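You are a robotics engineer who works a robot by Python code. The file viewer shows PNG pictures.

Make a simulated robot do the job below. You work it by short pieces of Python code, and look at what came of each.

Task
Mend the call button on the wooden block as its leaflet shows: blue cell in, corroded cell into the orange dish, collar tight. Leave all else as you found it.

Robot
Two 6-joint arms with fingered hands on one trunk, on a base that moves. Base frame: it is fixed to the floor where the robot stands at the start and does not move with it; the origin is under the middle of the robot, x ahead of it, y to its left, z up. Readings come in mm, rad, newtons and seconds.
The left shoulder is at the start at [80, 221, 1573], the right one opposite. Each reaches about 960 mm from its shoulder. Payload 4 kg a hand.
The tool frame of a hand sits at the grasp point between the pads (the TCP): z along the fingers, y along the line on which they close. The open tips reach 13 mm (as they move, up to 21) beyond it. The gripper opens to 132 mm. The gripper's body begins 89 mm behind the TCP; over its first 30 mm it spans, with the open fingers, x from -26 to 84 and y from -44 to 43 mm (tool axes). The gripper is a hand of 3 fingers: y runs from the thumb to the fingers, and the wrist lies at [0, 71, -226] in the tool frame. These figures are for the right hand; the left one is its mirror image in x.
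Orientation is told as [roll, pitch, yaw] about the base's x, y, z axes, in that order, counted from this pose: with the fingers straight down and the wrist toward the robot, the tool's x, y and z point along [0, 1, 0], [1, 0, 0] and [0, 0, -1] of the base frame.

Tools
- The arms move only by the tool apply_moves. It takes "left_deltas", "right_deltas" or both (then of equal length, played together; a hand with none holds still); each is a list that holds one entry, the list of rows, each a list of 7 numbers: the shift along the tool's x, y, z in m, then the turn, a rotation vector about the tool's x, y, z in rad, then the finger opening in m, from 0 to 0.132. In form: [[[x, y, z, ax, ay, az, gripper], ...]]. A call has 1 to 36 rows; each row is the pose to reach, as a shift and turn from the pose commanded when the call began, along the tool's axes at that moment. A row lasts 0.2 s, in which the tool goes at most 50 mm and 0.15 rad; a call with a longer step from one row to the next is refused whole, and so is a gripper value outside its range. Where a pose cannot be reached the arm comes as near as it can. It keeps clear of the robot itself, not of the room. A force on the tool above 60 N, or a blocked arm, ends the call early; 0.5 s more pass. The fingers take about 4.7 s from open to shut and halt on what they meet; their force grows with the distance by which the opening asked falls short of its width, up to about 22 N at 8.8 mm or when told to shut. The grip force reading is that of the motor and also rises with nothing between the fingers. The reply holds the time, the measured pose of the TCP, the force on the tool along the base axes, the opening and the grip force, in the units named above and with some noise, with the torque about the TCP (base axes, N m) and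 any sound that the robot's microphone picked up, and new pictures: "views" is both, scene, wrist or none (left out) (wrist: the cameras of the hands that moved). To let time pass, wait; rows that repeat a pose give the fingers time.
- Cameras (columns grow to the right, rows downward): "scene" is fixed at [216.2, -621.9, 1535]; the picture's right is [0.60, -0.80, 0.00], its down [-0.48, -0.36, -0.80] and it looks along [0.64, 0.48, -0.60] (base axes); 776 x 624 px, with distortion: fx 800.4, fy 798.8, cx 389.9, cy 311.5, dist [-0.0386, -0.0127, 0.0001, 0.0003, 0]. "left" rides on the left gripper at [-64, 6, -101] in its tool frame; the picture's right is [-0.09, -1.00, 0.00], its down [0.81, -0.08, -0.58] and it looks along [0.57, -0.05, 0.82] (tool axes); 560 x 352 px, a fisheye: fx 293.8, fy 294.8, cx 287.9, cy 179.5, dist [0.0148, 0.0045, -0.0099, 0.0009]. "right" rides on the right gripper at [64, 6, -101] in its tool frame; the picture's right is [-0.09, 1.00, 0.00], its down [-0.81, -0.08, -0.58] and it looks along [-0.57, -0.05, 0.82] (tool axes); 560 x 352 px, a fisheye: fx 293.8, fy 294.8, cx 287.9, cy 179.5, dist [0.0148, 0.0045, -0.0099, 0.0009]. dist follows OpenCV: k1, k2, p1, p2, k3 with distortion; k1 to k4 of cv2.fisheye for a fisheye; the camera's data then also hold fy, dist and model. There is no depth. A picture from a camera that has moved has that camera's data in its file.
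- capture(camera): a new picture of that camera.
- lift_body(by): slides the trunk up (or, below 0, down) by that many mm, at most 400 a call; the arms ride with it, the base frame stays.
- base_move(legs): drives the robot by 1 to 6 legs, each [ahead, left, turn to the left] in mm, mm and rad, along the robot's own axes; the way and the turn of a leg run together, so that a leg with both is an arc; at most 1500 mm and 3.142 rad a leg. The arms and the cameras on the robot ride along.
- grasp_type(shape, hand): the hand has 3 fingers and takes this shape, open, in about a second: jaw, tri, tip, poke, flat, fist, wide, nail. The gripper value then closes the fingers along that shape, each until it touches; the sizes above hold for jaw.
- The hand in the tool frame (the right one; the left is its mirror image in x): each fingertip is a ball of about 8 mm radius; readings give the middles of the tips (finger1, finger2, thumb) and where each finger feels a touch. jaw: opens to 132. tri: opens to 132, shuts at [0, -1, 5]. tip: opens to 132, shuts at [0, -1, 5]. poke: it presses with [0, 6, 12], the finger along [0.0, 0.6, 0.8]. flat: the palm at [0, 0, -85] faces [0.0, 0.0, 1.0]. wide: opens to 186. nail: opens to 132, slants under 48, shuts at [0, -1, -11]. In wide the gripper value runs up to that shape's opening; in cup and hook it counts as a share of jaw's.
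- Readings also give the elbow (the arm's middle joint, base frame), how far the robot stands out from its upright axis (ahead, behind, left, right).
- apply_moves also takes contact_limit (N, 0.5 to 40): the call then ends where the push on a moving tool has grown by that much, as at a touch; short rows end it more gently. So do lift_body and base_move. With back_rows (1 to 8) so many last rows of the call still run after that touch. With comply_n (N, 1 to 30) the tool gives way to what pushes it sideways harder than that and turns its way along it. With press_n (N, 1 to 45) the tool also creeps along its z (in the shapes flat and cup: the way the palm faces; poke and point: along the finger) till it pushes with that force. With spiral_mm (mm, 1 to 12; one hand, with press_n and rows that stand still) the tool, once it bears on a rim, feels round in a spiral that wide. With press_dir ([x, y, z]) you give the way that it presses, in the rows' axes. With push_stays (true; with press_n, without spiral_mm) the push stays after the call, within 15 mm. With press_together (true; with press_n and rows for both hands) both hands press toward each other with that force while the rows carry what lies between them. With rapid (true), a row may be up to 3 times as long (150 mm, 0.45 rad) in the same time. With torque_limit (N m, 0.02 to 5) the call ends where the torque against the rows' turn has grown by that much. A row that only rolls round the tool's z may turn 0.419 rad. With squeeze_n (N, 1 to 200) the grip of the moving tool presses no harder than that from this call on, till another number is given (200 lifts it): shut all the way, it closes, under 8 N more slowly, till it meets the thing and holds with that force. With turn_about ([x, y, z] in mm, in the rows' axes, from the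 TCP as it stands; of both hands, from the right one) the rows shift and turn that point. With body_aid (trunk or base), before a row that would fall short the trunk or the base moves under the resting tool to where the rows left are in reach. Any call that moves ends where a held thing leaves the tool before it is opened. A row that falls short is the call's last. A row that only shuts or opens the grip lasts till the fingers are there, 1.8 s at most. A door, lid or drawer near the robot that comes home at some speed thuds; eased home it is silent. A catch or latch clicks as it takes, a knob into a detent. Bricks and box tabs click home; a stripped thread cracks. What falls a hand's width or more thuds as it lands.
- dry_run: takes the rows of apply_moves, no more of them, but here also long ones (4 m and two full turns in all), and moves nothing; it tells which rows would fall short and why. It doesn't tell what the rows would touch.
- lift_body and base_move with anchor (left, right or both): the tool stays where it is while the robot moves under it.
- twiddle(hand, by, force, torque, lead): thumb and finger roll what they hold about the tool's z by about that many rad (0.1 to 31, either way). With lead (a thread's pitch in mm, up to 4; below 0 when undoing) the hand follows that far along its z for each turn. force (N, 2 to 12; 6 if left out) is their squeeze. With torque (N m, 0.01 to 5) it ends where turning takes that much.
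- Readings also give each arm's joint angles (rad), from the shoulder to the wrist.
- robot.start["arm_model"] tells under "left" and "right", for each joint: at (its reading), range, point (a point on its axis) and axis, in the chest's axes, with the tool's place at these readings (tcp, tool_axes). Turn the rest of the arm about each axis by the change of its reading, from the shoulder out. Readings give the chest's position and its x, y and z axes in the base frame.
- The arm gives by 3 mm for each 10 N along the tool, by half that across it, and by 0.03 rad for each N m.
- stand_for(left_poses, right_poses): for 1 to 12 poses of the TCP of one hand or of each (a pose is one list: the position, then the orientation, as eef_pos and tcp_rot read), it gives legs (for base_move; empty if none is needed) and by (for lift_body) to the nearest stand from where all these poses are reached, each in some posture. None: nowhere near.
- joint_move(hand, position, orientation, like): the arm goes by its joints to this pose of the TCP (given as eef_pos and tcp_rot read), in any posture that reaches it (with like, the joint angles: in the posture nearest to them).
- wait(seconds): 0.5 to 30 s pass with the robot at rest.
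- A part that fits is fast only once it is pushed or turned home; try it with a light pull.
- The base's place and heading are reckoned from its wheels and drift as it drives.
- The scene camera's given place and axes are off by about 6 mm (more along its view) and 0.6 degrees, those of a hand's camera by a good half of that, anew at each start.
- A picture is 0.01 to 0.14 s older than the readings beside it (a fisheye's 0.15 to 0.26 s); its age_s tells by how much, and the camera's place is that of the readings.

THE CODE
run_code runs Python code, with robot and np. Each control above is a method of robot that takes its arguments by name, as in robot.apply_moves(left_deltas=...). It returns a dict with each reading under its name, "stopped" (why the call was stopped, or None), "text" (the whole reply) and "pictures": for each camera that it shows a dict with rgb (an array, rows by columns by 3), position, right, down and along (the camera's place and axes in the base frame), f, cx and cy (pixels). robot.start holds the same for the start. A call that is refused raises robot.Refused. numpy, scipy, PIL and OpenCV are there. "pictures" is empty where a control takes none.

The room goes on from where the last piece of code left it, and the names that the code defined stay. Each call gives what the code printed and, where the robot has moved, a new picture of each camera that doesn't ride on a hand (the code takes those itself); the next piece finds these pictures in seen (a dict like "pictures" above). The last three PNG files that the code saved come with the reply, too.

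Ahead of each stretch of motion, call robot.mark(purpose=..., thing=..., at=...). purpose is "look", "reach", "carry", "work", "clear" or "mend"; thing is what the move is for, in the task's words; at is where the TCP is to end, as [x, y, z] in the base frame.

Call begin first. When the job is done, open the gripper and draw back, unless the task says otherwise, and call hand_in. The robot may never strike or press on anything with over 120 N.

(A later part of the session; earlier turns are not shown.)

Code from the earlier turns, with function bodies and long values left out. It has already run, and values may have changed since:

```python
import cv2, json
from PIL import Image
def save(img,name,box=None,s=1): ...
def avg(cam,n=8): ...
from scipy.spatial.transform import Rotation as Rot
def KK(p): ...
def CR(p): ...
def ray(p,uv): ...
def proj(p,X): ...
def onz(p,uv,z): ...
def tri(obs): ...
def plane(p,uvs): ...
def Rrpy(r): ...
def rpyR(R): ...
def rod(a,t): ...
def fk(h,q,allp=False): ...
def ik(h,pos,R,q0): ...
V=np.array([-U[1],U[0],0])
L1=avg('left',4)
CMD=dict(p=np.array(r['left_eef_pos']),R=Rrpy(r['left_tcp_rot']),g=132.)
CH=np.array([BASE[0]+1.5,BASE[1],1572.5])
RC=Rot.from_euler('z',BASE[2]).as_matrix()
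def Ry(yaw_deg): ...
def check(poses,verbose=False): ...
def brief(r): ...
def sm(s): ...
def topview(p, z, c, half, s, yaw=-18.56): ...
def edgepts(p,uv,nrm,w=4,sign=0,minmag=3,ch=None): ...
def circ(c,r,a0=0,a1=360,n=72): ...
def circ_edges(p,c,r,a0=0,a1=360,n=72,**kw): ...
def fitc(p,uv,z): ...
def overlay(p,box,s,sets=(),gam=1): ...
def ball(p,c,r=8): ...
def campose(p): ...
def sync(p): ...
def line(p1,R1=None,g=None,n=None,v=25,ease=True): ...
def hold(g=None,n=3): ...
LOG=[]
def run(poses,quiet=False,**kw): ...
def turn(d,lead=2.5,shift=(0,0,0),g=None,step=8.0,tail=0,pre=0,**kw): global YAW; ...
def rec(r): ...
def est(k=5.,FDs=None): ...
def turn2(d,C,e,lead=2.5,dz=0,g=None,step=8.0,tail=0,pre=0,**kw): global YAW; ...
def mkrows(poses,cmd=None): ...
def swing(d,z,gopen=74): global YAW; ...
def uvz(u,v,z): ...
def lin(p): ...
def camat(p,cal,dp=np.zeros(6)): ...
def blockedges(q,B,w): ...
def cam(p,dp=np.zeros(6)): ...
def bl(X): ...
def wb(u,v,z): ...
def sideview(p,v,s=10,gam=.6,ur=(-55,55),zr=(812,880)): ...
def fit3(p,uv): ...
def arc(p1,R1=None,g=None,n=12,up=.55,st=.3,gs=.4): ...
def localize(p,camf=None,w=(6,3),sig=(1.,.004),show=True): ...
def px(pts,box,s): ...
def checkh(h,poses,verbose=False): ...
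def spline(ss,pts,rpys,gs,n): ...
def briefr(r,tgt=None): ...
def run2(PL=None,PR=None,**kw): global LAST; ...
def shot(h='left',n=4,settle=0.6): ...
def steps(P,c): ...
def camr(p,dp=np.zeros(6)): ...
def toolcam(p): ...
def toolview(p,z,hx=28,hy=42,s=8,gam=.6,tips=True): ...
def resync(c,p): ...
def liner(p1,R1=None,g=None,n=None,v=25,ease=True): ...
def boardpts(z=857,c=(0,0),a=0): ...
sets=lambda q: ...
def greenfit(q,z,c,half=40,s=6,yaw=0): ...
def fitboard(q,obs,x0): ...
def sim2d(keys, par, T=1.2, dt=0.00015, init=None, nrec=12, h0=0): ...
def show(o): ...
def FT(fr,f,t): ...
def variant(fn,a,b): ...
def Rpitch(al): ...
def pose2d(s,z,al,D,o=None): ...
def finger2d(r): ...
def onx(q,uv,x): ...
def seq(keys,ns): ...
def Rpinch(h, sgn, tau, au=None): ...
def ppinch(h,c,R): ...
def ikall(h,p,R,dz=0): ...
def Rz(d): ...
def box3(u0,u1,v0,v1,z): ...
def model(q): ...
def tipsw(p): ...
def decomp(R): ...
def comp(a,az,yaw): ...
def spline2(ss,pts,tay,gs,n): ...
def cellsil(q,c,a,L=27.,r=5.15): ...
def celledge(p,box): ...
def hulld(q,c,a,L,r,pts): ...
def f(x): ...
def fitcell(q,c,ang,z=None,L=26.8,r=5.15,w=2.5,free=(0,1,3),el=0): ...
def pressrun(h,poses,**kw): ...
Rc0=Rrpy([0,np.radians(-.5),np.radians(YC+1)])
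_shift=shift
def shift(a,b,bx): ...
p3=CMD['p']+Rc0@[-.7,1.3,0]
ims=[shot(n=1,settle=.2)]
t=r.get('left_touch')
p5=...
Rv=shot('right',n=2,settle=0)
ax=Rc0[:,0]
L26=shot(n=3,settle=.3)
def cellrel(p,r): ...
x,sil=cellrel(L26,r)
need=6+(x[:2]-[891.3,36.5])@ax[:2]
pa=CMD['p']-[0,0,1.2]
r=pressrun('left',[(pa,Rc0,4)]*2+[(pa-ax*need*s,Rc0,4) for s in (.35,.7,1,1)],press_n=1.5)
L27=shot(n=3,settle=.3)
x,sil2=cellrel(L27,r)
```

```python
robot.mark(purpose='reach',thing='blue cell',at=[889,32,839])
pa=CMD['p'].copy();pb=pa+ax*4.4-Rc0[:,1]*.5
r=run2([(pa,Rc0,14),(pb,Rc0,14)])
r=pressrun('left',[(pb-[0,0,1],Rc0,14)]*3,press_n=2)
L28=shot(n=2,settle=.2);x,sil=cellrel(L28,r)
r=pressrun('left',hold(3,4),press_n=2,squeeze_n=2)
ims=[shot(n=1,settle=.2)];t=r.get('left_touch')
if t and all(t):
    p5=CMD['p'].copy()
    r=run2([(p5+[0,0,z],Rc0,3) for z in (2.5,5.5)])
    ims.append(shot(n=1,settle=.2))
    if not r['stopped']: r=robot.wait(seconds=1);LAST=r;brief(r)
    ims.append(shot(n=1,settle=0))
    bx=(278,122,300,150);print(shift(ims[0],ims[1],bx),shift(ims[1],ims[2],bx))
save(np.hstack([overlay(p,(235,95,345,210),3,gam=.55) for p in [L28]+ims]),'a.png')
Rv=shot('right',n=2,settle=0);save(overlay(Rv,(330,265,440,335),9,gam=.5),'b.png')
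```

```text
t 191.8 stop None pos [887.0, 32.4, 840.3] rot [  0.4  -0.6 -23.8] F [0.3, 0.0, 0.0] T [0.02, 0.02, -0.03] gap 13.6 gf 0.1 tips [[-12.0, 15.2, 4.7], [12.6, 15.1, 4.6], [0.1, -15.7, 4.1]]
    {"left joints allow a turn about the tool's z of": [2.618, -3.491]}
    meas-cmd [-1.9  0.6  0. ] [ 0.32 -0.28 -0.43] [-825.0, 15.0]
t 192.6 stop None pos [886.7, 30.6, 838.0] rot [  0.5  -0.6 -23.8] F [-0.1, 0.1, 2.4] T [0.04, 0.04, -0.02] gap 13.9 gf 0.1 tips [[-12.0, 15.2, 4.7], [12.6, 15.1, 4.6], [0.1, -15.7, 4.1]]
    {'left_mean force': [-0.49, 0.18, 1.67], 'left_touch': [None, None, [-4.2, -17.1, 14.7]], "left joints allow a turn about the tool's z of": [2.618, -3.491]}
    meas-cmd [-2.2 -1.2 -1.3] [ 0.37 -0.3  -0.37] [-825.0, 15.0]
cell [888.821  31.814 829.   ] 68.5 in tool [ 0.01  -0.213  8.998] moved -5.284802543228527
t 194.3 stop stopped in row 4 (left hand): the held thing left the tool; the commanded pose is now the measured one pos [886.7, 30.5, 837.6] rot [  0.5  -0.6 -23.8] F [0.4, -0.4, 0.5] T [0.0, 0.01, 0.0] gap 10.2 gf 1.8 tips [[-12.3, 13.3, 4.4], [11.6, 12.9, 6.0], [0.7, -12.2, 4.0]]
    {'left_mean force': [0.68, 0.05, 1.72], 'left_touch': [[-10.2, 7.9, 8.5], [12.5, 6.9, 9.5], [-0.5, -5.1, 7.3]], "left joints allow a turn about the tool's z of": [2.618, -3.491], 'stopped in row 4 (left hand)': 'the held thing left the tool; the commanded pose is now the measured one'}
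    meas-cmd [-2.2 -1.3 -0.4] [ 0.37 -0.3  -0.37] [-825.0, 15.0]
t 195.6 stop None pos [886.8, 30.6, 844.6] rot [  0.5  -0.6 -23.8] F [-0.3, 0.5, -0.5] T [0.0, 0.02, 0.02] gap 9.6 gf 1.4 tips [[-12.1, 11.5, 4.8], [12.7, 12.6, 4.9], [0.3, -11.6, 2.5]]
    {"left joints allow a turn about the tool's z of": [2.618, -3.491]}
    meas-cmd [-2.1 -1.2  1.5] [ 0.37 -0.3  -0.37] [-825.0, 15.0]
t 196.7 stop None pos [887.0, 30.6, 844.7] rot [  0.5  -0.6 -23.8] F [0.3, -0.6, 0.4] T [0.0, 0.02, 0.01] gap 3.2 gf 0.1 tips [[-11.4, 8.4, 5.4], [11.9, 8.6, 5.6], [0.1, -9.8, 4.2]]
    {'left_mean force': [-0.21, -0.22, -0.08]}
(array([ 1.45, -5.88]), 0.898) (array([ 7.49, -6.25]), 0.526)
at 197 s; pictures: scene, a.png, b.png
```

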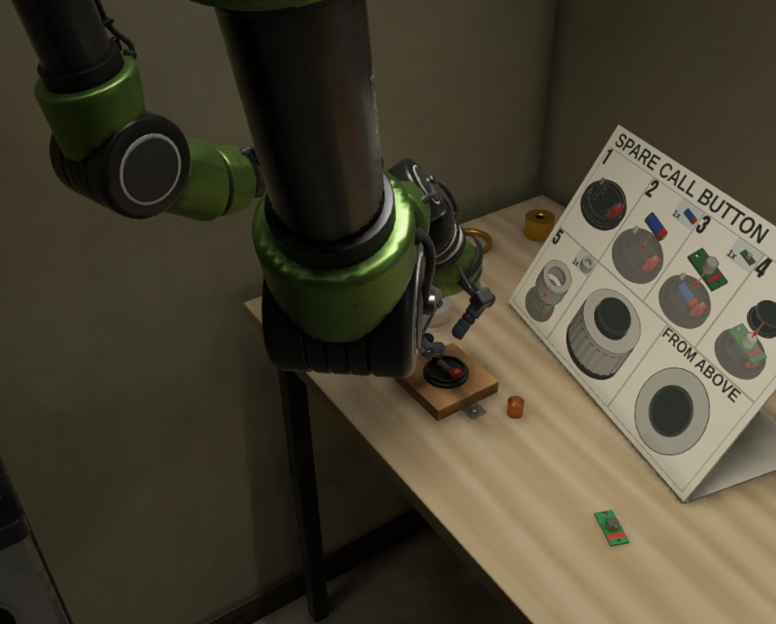

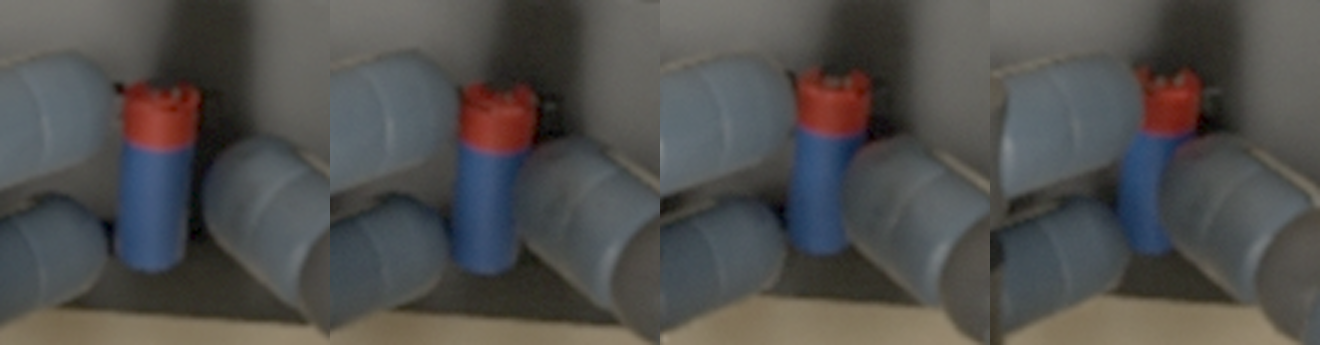

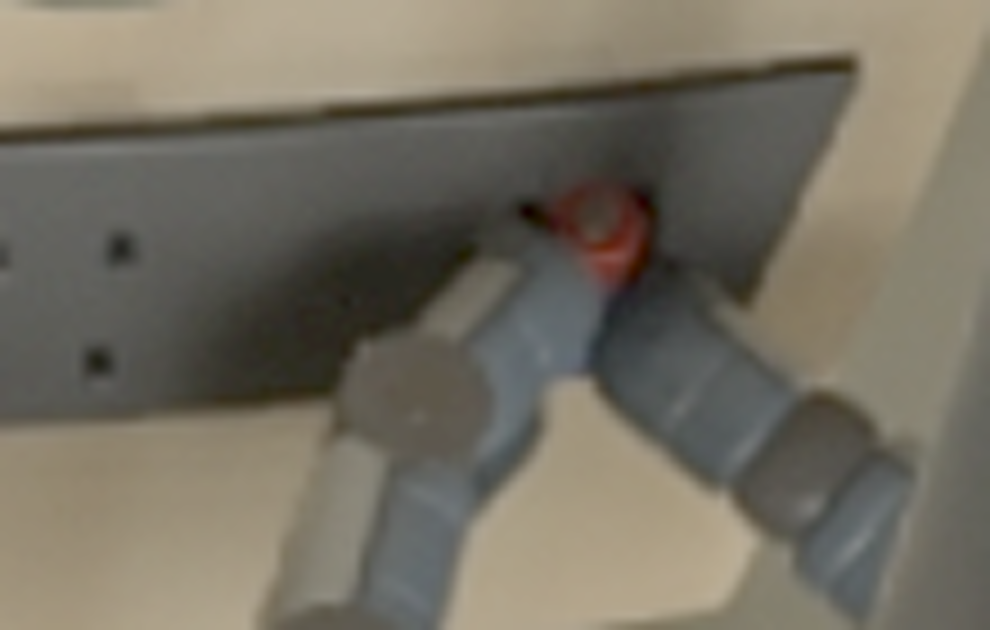

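```python
L29=shot(n=6,settle=0);x,sil=cellrel(L29,LAST)
def pivot(R0,p0,al,piv):
    R=R0@Rot.from_rotvec([np.radians(al),0,0]).as_matrix();return p0+R0@piv-R@piv,R
for al_ in [0,6,10,14,18,22]:
    for dz in [0,8]:
        p,R=pivot(Ry(-21.5),np.array([888.8,31.8,838+dz]),al_,np.array([0,13,5.]))
        q,e=ik('left',RC.T@(p-CH),RC.T@R,LAST['left_joint angles']);print(al_,dz,q,round(e,4),(p+R@[0,-12,4])[2].round(1))
save(np.hstack([overlay(L29,(235,85,345,200),6,gam=.45),overlay(L28,(235,85,345,200),6,gam=.45)]),'a.png')
print('wall',onz(L1,[(422,122),(480,150),(555,185)],0)@V,onz(camr(R2),[(425,5),(425,90)],0)@V)
```

```text
cell [888.817  33.666 827.4  ] 63.4 in tool [ 1.708 -1.01  15.692] moved -3.587360543728967
0 0 [ 0.29   0.078  0.     1.187 -0.239 -1.925 -0.358] 0.0 834.0
0 8 [ 0.29   0.068  0.     1.224 -0.241 -1.951 -0.365] 0.0 842.0
6 0 [ 0.269  0.156  0.     1.065 -0.259 -1.985 -0.341] 0.0 836.6
6 8 [ 0.27   0.144  0.     1.105 -0.263 -2.007 -0.35 ] 0.0073 844.6
10 0 [ 0.258  0.216  0.     0.96  -0.27  -2.007 -0.328] 0.0085 838.3
10 8 [ 0.261  0.206  0.     0.986 -0.275 -2.007 -0.339] 0.043 846.3
14 0 [ 0.248  0.298  0.     0.804 -0.278 -2.007 -0.309] 0.0258 840.0
14 8 [ 0.25   0.305  0.     0.8   -0.281 -2.007 -0.316] 0.062 848.0
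18 0 [ 0.237  0.389  0.     0.635 -0.281 -2.007 -0.284] 0.0188 841.7
18 8 [ 0.238  0.415  0.     0.594 -0.281 -2.007 -0.284] 0.0516 849.7
22 0 [ 0.228  0.481  0.     0.454 -0.28  -1.986 -0.255] 0.0 843.3
22 8 [ 0.228  0.486  0.     0.459 -0.283 -2.007 -0.26 ] 0.0199 851.3
wall [471.262 490.805 494.405] [453.368 461.796]
at 197 s; pictures: a.png
```

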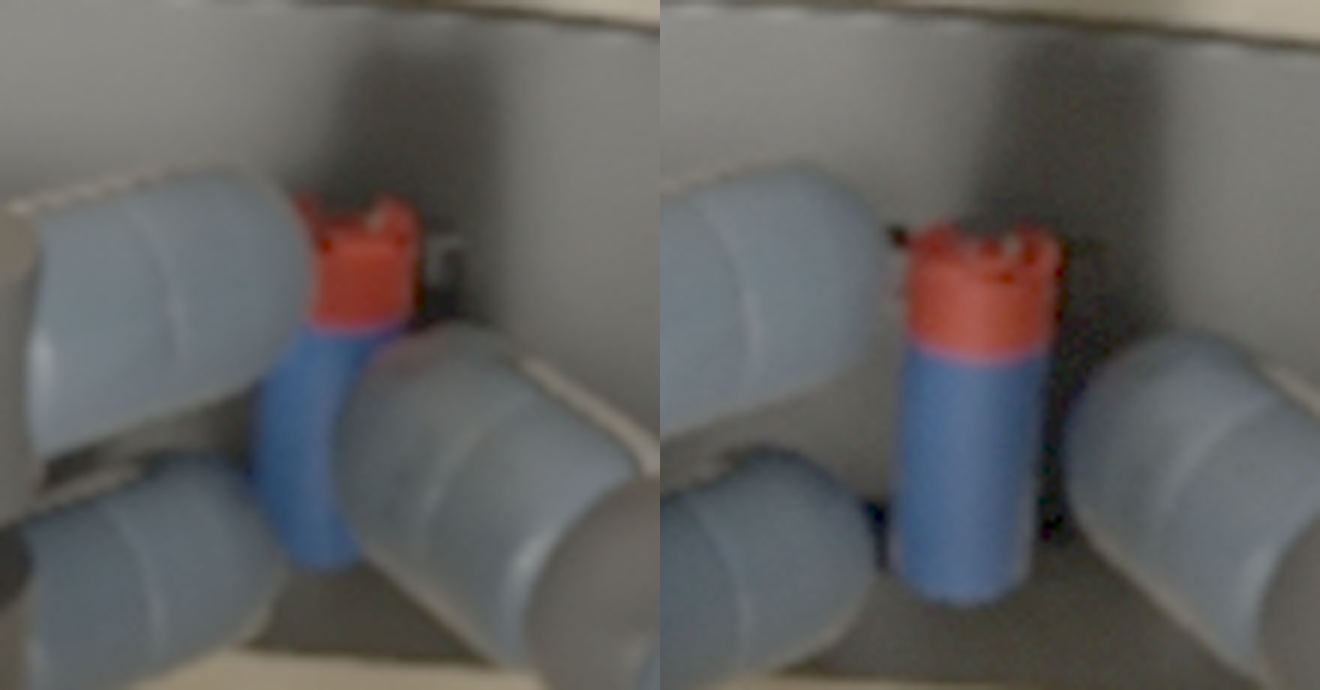

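```python
import inspect, time
S=avg('scene',6); PLp=avg('left',6); PRp=avg('right',6)
print(type(S), S.keys() if isinstance(S,dict) else '')
save(S['rgb'],'s.png',None,2); save(PLp['rgb'],'l.png',None,2); save(PRp['rgb'],'r.png',None,2)
```

```text
<class 'dict'> dict_keys(['position', 'right', 'down', 'along', 'f', 'cx', 'cy', 'fy', 'dist', 'model', 'age_s', 'rgb'])
at 197 s; pictures: s.png, l.png, r.png
```

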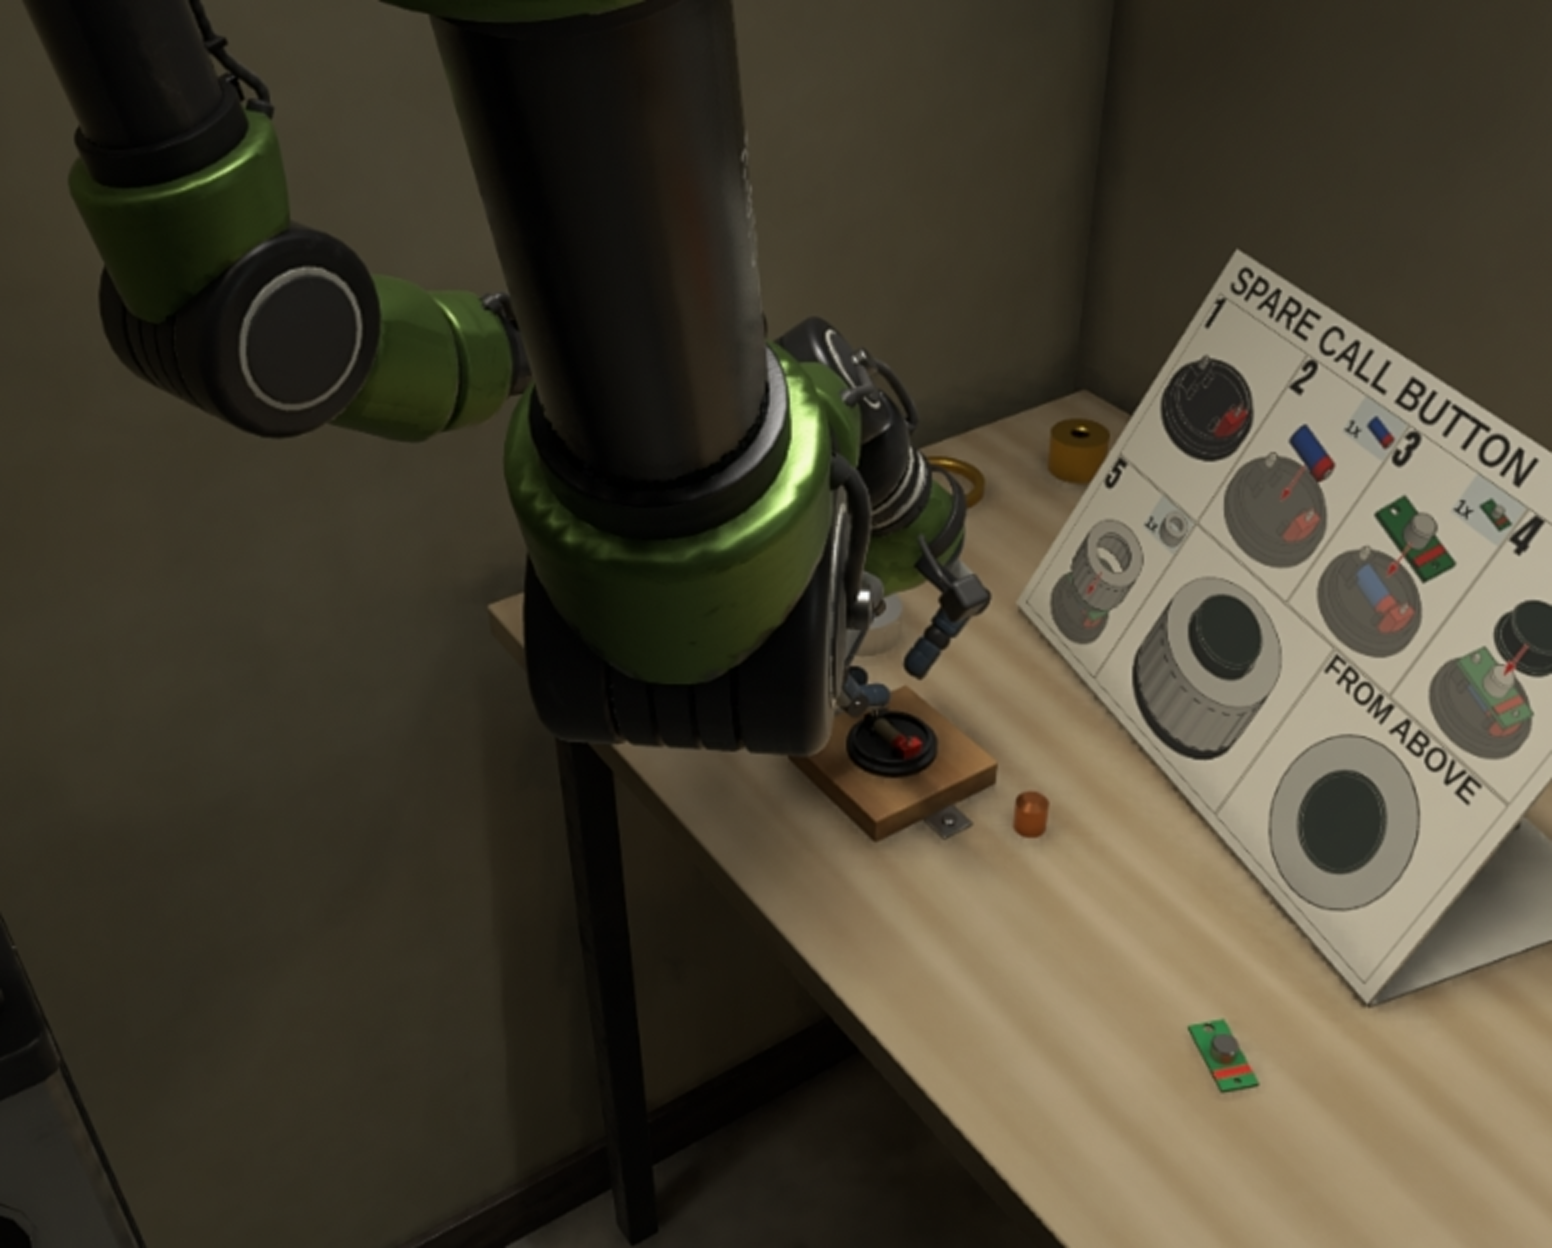

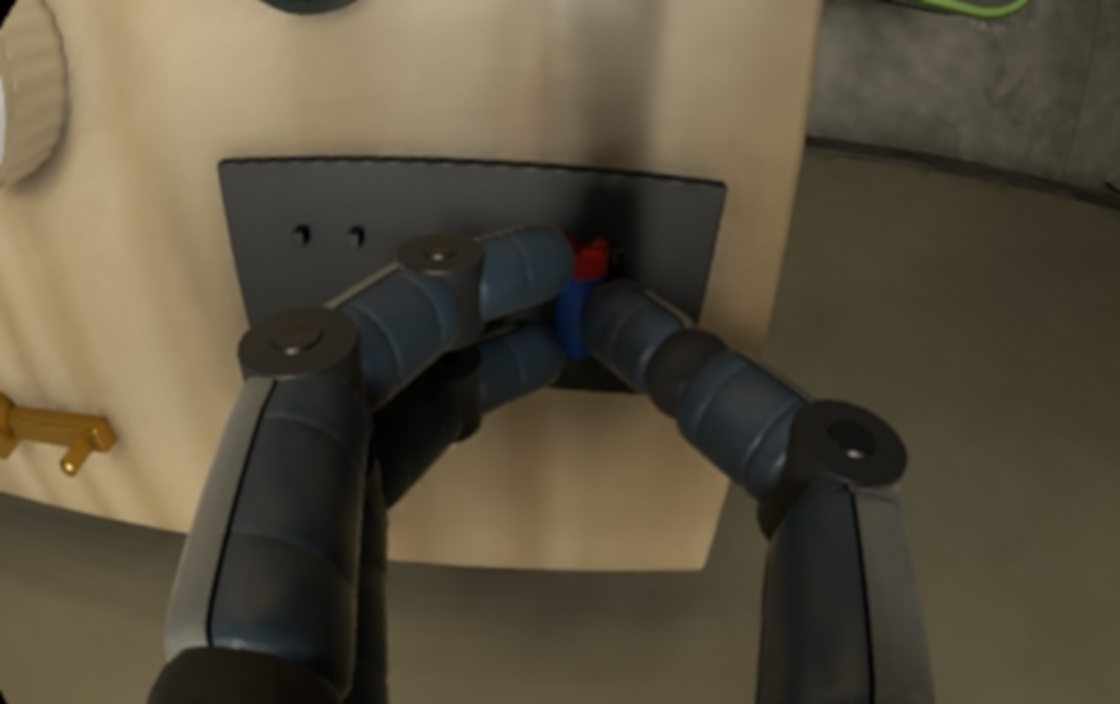

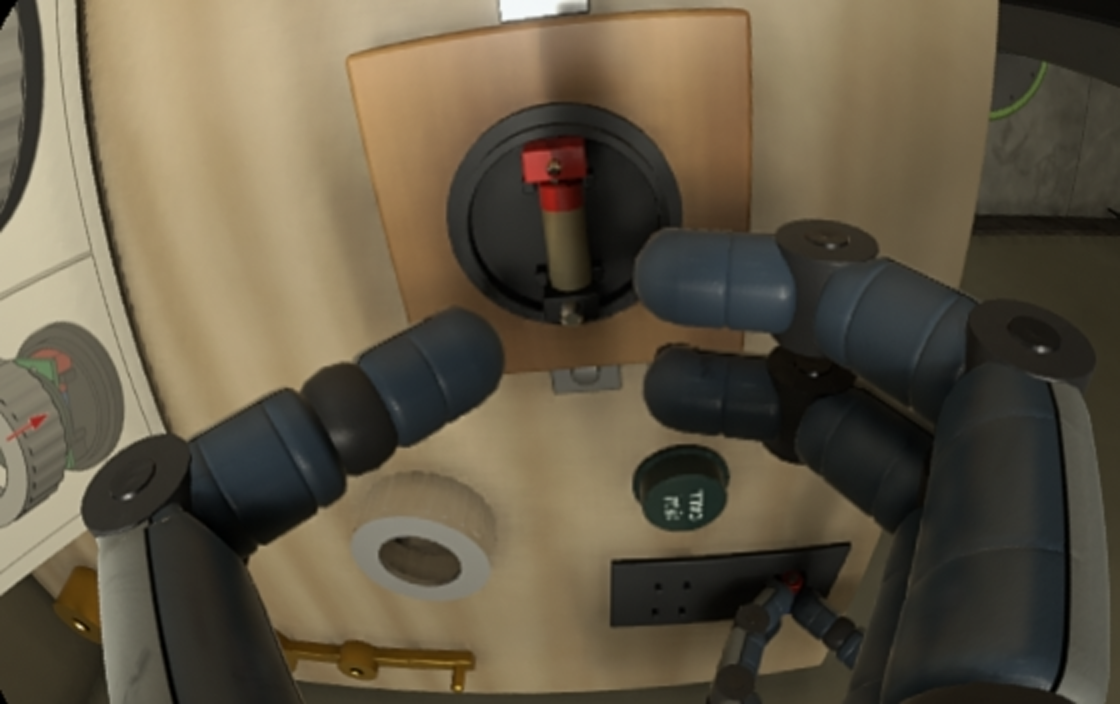

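```python
print(LAST['text'][:2500])
print(len(LOG))
for r,p,R,kw in LOG[-22:]:
    print(round(r['time'],1) if 'time' in r else '', np.round(p,1), np.degrees(rpyR(R)).round(1), kw, {k:v for k,v in r.items() if k.startswith('left') and any(s in k for s in ['open','grip','touch','fingertips','wrist_force'])})
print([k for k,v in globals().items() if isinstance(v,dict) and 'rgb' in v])
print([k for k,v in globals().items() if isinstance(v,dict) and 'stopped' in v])
```

```text
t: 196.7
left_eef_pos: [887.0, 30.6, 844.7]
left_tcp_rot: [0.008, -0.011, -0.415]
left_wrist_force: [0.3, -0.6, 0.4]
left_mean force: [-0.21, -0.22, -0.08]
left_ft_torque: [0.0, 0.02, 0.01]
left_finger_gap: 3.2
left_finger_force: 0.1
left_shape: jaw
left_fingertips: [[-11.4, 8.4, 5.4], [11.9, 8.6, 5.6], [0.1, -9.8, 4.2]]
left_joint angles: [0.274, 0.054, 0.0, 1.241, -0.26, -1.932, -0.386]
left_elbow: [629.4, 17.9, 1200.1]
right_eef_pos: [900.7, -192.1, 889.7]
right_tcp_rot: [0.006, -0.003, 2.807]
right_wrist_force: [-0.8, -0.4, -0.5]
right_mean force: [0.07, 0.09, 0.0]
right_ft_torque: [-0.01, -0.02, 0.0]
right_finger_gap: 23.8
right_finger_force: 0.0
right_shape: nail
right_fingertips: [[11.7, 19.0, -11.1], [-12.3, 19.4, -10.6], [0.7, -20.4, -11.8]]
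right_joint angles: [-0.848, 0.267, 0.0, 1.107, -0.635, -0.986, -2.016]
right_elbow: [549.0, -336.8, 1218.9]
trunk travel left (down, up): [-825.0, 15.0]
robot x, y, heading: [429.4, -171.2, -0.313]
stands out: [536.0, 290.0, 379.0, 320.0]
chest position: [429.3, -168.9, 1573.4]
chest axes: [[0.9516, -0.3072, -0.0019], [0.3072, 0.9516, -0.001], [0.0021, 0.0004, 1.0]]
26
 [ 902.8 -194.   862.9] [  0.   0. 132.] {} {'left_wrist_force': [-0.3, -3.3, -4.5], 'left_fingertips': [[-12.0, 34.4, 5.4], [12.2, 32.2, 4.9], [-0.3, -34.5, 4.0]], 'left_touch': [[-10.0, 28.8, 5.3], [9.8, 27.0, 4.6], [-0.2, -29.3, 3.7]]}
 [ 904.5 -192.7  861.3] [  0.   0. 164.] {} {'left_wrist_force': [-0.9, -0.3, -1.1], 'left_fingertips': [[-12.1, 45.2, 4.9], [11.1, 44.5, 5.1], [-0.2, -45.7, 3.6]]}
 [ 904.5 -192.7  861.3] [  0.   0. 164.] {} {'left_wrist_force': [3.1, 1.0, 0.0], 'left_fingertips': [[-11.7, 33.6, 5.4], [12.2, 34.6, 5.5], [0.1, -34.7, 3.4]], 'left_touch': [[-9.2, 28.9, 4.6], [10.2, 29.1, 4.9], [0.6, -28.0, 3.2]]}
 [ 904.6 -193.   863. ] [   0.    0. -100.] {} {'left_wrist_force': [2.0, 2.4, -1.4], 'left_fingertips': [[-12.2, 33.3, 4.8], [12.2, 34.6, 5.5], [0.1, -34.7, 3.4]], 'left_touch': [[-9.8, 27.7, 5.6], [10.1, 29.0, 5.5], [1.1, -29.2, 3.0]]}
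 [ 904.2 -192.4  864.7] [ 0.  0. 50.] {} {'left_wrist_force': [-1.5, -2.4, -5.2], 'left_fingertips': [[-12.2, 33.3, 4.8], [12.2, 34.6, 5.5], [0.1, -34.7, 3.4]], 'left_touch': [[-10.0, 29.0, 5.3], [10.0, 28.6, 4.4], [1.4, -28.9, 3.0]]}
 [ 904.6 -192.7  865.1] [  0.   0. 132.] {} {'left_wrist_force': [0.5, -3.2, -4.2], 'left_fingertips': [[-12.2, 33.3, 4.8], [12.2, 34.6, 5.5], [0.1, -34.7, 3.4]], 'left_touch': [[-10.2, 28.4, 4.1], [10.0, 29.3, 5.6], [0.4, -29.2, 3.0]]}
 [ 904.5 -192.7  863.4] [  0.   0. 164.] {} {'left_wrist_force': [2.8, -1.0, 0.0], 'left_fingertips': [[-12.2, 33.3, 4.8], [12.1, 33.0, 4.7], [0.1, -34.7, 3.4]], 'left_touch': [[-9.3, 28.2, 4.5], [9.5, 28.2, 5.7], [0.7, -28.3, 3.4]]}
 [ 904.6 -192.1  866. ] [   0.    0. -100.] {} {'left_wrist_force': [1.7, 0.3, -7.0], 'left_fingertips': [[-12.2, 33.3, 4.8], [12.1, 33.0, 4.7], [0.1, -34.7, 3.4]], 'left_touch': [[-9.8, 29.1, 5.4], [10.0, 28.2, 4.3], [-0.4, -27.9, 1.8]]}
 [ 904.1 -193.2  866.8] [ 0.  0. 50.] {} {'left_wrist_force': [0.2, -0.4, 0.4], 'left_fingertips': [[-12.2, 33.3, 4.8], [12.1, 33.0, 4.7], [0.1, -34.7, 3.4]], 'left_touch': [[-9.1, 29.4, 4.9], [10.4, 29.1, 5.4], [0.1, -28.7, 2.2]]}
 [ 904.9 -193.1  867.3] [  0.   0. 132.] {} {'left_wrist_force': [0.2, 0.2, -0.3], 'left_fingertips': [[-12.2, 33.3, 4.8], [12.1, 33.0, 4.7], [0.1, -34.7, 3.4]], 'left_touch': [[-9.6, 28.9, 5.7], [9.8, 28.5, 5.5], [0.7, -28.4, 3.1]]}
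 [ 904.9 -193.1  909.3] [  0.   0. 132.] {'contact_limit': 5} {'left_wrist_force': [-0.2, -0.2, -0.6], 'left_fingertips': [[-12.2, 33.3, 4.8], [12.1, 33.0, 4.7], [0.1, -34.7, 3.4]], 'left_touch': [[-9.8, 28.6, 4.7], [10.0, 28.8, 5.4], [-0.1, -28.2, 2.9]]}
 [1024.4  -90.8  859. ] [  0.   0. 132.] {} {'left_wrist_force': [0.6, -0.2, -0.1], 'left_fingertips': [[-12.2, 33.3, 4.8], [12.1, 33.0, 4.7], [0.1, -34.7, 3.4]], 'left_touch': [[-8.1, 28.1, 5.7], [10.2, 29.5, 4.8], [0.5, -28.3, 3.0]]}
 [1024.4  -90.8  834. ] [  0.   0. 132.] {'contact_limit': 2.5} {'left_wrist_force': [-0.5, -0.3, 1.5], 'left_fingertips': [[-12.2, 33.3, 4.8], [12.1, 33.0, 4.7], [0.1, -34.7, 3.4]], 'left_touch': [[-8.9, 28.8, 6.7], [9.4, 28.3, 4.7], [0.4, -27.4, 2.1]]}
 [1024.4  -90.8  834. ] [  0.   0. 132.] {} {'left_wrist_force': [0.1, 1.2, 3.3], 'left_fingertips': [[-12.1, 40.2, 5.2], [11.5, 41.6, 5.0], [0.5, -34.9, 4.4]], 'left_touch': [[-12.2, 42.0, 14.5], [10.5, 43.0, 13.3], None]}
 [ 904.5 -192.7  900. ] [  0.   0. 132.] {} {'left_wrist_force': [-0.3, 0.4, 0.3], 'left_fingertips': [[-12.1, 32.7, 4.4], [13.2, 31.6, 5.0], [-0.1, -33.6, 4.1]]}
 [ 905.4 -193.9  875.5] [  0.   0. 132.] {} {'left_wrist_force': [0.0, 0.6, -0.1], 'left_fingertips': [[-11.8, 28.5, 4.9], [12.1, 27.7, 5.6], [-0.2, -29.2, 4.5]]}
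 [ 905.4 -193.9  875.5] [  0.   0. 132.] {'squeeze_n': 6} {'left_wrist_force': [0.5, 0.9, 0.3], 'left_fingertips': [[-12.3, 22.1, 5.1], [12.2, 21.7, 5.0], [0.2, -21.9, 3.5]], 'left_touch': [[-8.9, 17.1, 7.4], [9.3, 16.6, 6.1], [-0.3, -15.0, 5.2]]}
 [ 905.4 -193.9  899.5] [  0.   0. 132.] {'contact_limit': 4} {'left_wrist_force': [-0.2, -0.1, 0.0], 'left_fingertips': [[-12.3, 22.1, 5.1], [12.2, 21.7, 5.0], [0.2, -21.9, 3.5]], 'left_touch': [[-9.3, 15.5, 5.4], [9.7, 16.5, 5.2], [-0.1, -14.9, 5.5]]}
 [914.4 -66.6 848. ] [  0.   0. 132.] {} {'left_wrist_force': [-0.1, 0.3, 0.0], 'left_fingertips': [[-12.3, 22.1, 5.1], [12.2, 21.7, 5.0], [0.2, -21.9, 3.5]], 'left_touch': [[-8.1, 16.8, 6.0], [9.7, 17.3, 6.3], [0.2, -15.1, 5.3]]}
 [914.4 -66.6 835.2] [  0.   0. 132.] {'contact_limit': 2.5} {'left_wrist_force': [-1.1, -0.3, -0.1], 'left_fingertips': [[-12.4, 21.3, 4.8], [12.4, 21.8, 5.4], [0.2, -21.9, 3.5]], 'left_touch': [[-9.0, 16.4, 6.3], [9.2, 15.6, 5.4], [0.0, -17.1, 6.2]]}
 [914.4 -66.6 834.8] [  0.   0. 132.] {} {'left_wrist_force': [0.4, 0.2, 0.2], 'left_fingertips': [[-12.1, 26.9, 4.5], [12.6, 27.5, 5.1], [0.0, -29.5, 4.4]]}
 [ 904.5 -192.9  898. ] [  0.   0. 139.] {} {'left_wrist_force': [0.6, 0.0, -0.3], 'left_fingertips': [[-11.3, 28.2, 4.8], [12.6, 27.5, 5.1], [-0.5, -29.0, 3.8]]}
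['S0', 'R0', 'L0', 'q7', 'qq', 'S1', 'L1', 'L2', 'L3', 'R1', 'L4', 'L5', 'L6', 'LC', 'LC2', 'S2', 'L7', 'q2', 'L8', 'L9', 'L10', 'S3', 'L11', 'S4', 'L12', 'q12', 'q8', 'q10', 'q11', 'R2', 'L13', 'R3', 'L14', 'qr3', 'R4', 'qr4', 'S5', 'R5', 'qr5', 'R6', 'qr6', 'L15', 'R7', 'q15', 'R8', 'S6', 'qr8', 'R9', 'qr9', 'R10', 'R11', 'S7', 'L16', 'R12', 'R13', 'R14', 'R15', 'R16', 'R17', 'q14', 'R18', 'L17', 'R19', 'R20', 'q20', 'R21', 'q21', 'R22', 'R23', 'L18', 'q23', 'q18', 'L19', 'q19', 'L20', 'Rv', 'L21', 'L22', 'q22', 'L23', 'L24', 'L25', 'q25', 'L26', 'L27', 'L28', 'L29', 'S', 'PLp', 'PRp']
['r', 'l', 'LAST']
at 197 s; pictures: none, as the robot has not moved
```

```python
ims=[]
for k in range(19,30):
    p=globals()['L%d'%k]
    print(k,p['cp'].round(1),p['tcp'],np.degrees(rpyR(p['cR'])).round(1),p['tips'].tolist())
    print('     world',((p['cR']@p['tips'].T).T+p['tcp']+[2,0,0]).round(1).tolist())
    im=overlay(p,(220,90,370,210),3,gam=.6).copy();cv2.putText(im,str(k),(5,20),0,.7,(255,255,0),2);ims.append(im)
ims.append(ims[-1]*0)
Image.fromarray(np.vstack([np.hstack(ims[i:i+4]) for i in (0,4,8)])).save('a.png')
```

```text
19 [891.1  38.4 832. ] [888.6  39.4 833.6] [ -0.   -1.  -24.4] [[-11.4, 15.5, -11.3], [12.5, 15.2, -11.8], [0.4, -16.3, -12.2]]
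     world [[899.8, 22.7, 845.2], [909.4, 44.6, 845.7], [875.7, 46.6, 845.5]]
20 [890.9  37.1 823.7] [890.2  37.1 823.7] [ -0.   -1.  -24.4] [[-12.1, 17.3, -9.9], [12.4, 16.4, -10.5], [0.0, -16.8, -11.7]]
     world [[902.8, 19.0, 833.9], [912.1, 41.7, 834.5], [876.7, 44.1, 835.1]]
21 [890.3  38.1 823.7] [890.1  37.1 822.5] [ -0.   -1.  -24.4] [[-12.5, 11.4, -11.2], [12.2, 11.7, -11.7], [0.5, -12.4, -12.2]]
     world [[897.1, 21.1, 833.9], [907.6, 43.5, 834.4], [880.8, 42.8, 834.5]]
22 [891.1  37.7 826.5] [889.1  37.1 827.9] [ -0.   -8.5 -24.4] [[-12.5, 14.7, -10.3], [11.5, 13.8, -10.5], [0.2, -15.3, -11.8]]
     world [[897.8, 20.3, 840.3], [906.9, 42.6, 840.3], [875.8, 44.3, 837.3]]
23 [890.1  37.8 824.5] [888.1  37.8 824.5] [ -0.   -8.5 -24.4] [[-11.6, 12.6, -10.0], [11.5, 13.8, -10.5], [0.2, -15.3, -11.8]]
     world [[895.3, 22.7, 836.3], [905.9, 43.3, 836.9], [874.8, 45.0, 833.9]]
24 [891.8  37.1 825.1] [890.2  36.2 825.1] [ -0.   -8.5 -24.4] [[-12.0, 9.2, -10.5], [12.3, 10.3, -11.3], [0.3, -9.4, -12.6]]
     world [[894.1, 22.2, 836.8], [905.0, 43.9, 837.8], [882.2, 41.1, 836.2]]
25 [890.6  37.6 842. ] [888.5  37.1 841.7] [  0.   -0.5 -23.4] [[-12.2, 14.9, 4.8], [12.0, 15.2, 5.5], [-0.3, -15.5, 3.9]]
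     world [[899.4, 20.0, 837.0], [909.3, 42.1, 836.3], [876.2, 43.0, 837.7]]
26 [889.1  30.9 841.1] [886.8  30.8 842.4] [  0.   -0.5 -23.4] [[-12.3, 10.0, 5.6], [12.2, 9.6, 5.1], [-0.5, -12.3, 4.3]]
     world [[893.1, 15.5, 836.9], [902.5, 38.2, 837.4], [877.3, 35.2, 838.0]]
27 [887.7  27.5 840.3] [885.1  27.5 840.3] [  0.   -0.5 -23.4] [[-12.3, 10.0, 5.6], [12.2, 9.6, 5.1], [-0.8, -10.5, 2.9]]
     world [[891.4, 12.2, 834.8], [900.8, 34.9, 835.3], [877.2, 30.9, 837.3]]
28 [888.9  31.8 838. ] [886.7  30.6 838. ] [  0.   -0.5 -23.4] [[-12.0, 15.2, 4.7], [12.6, 15.1, 4.6], [0.1, -15.7, 4.1]]
     world [[897.9, 13.5, 833.4], [907.6, 36.1, 833.5], [874.4, 36.9, 833.8]]
29 [888.9  31.8 843.1] [887.   30.6 844.7] [  0.   -0.5 -23.4] [[-11.4, 8.4, 5.4], [11.9, 8.6, 5.6], [0.1, -9.8, 4.2]]
     world [[892.2, 16.8, 839.4], [901.7, 38.1, 839.2], [880.1, 34.6, 840.4]]
at 197 s; pictures: a.png
```

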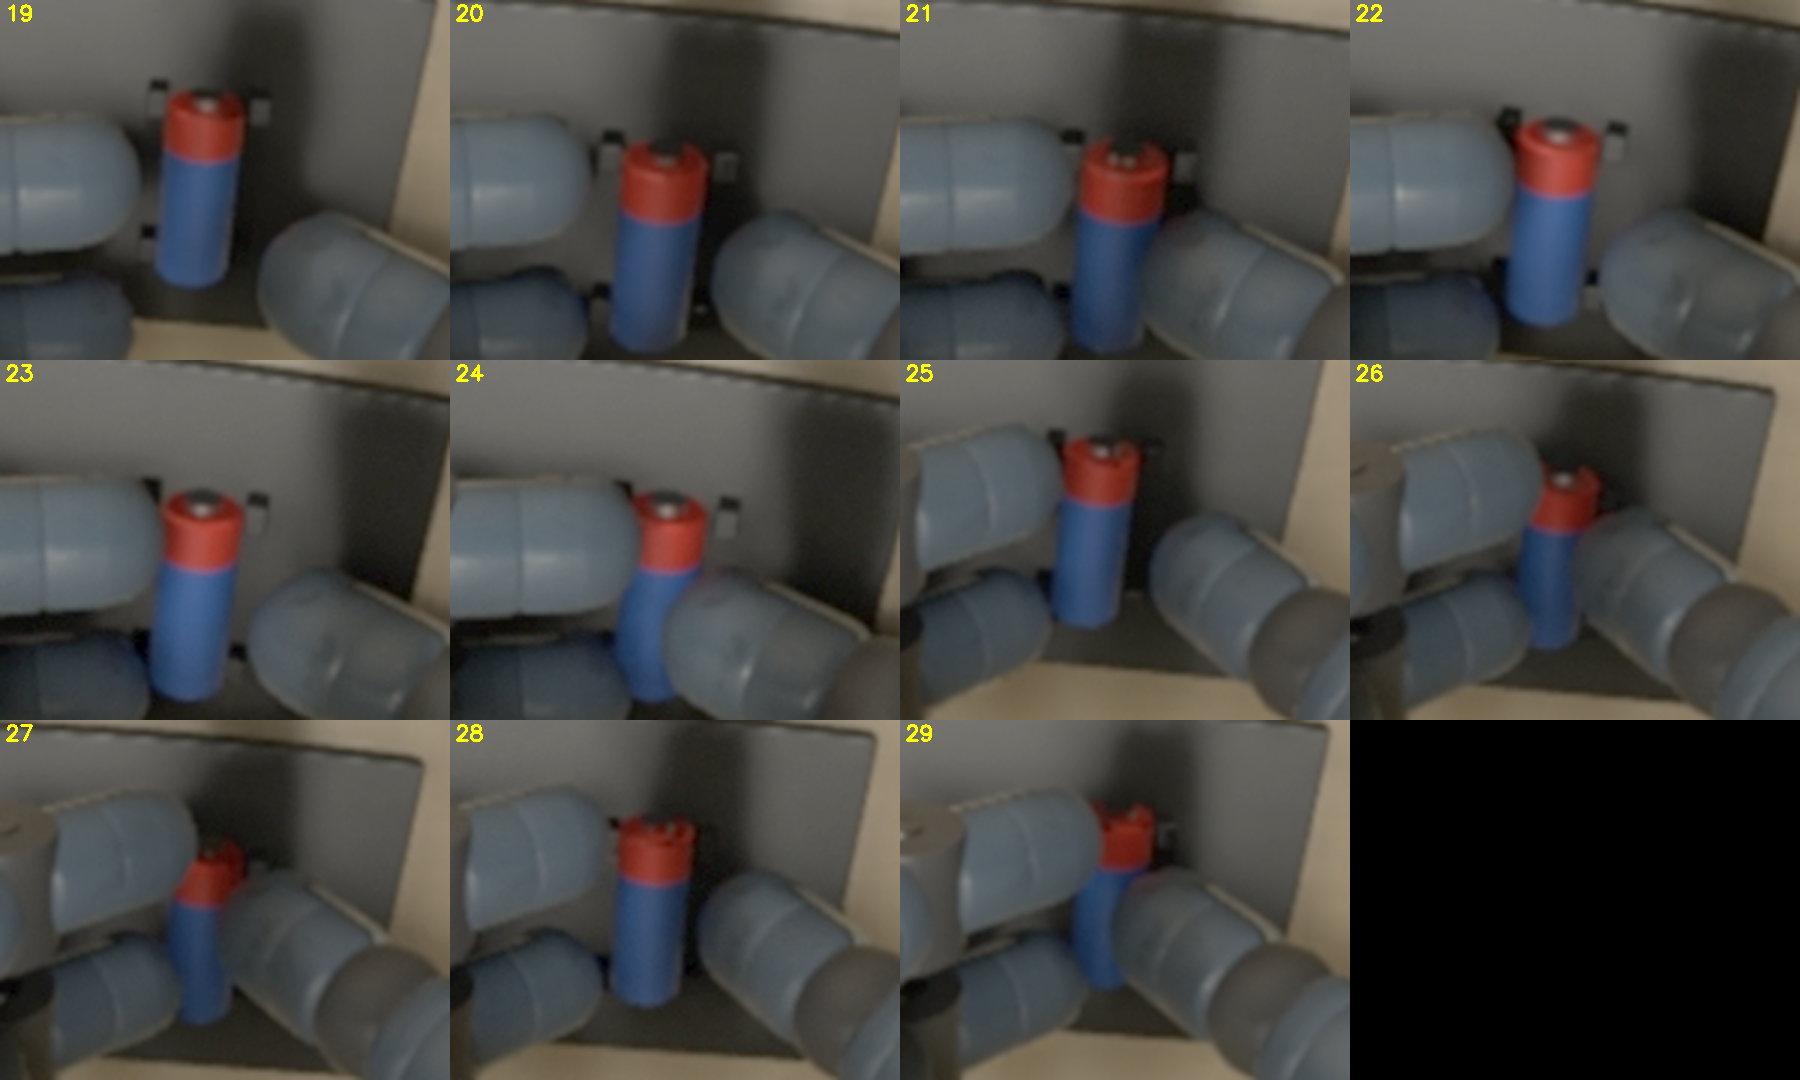

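```python
ims=[]
for k in range(16,24):
    p=globals()['R%d'%k]
    print(k,bl(p['cp']).round(1),p['tcp'],np.degrees(rpyR(p['cR'])).round(1),p['tips'].tolist())
    if 'd' in p: print('     block',tipsw(p).tolist(),p['d'][:3])
    im=overlay(p,(180,50,380,230),2.4,gam=.6).copy();cv2.putText(im,str(k),(5,20),0,.7,(255,255,0),2);ims.append(im)
Image.fromarray(np.vstack([np.hstack(ims[i:i+4]) for i in (0,4)])).save('a.png')
save((255*(PRp['rgb']/255.)**.55).astype(np.uint8),'b.png',(120,90,440,260),5)
```

```text
16 [   3.1 -290.1  840.4] [ 810.7 -469.4  840. ] [  0.  -46.9 136.6] [[11.7, 8.9, 3.8], [-12.5, 9.8, 5.2], [0.2, -9.8, 3.2]]
17 [  24.7 -299.9  860.2] [ 828.6 -485.5  859.8] [  0.   -3.5 136.6] [[11.5, 21.6, 4.6], [-12.2, 21.1, 5.6], [-0.8, -23.8, 3.9]]
18 [ -21.6 -234.9  915. ] [ 805.7 -406.6  915.1] [  5. -14.  10.] [[11.8, 17.3, 4.0], [-12.7, 16.5, 5.1], [-0.4, -19.1, 4.0]]
19 [ -21.6 -234.9  915. ] [ 805.7 -407.1  915.3] [-10. -16.  10.] [[11.8, 17.3, 4.0], [-12.7, 16.5, 5.1], [-0.4, -19.1, 4.0]]
20 [ -2.7   0.5 891.1] [ 899.6 -190.   889.4] [ 41.  -20.5   2.8] [[11.7, 14.3, 5.0], [-12.3, 15.2, 4.7], [0.1, -15.6, 4.3]]
     block [[3.9, 16.3, 898.3], [16.6, 1.8, 884.1], [-16.2, -1.9, 881.2]] [ 0.04   0.036 -1.463]
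21 [ -3.   -1.3 863.6] [ 899.8 -193.5  863.3] [ 41.  -20.5   2.8] [[11.5, 13.2, 5.2], [-12.2, 12.8, 6.1], [-0.6, -14.7, 4.2]]
     block [[2.9, 13.1, 871.8], [14.2, -1.0, 856.5], [-15.4, -4.7, 855.4]] [-0.299 -0.887  0.243]
22 [ -2.6  -0.7 862.8] [ 899.5 -192.5  865.1] [ 41.  -20.5   2.8] [[12.1, 3.9, 4.9], [-11.9, 6.6, 6.5], [0.2, -7.2, 4.0]]
23 [ -2.   0. 888.] [ 900.6 -191.9  889.6] [  0.    0.  160.8] [[11.7, 19.0, -11.1], [-12.3, 19.4, -10.6], [0.7, -20.4, -11.8]]
     block [[-21.8, -11.8, 900.8], [-22.1, 12.2, 900.3], [17.6, -0.9, 901.5]] [-0.778  0.095  1.686]
at 197 s; pictures: a.png, b.png
```

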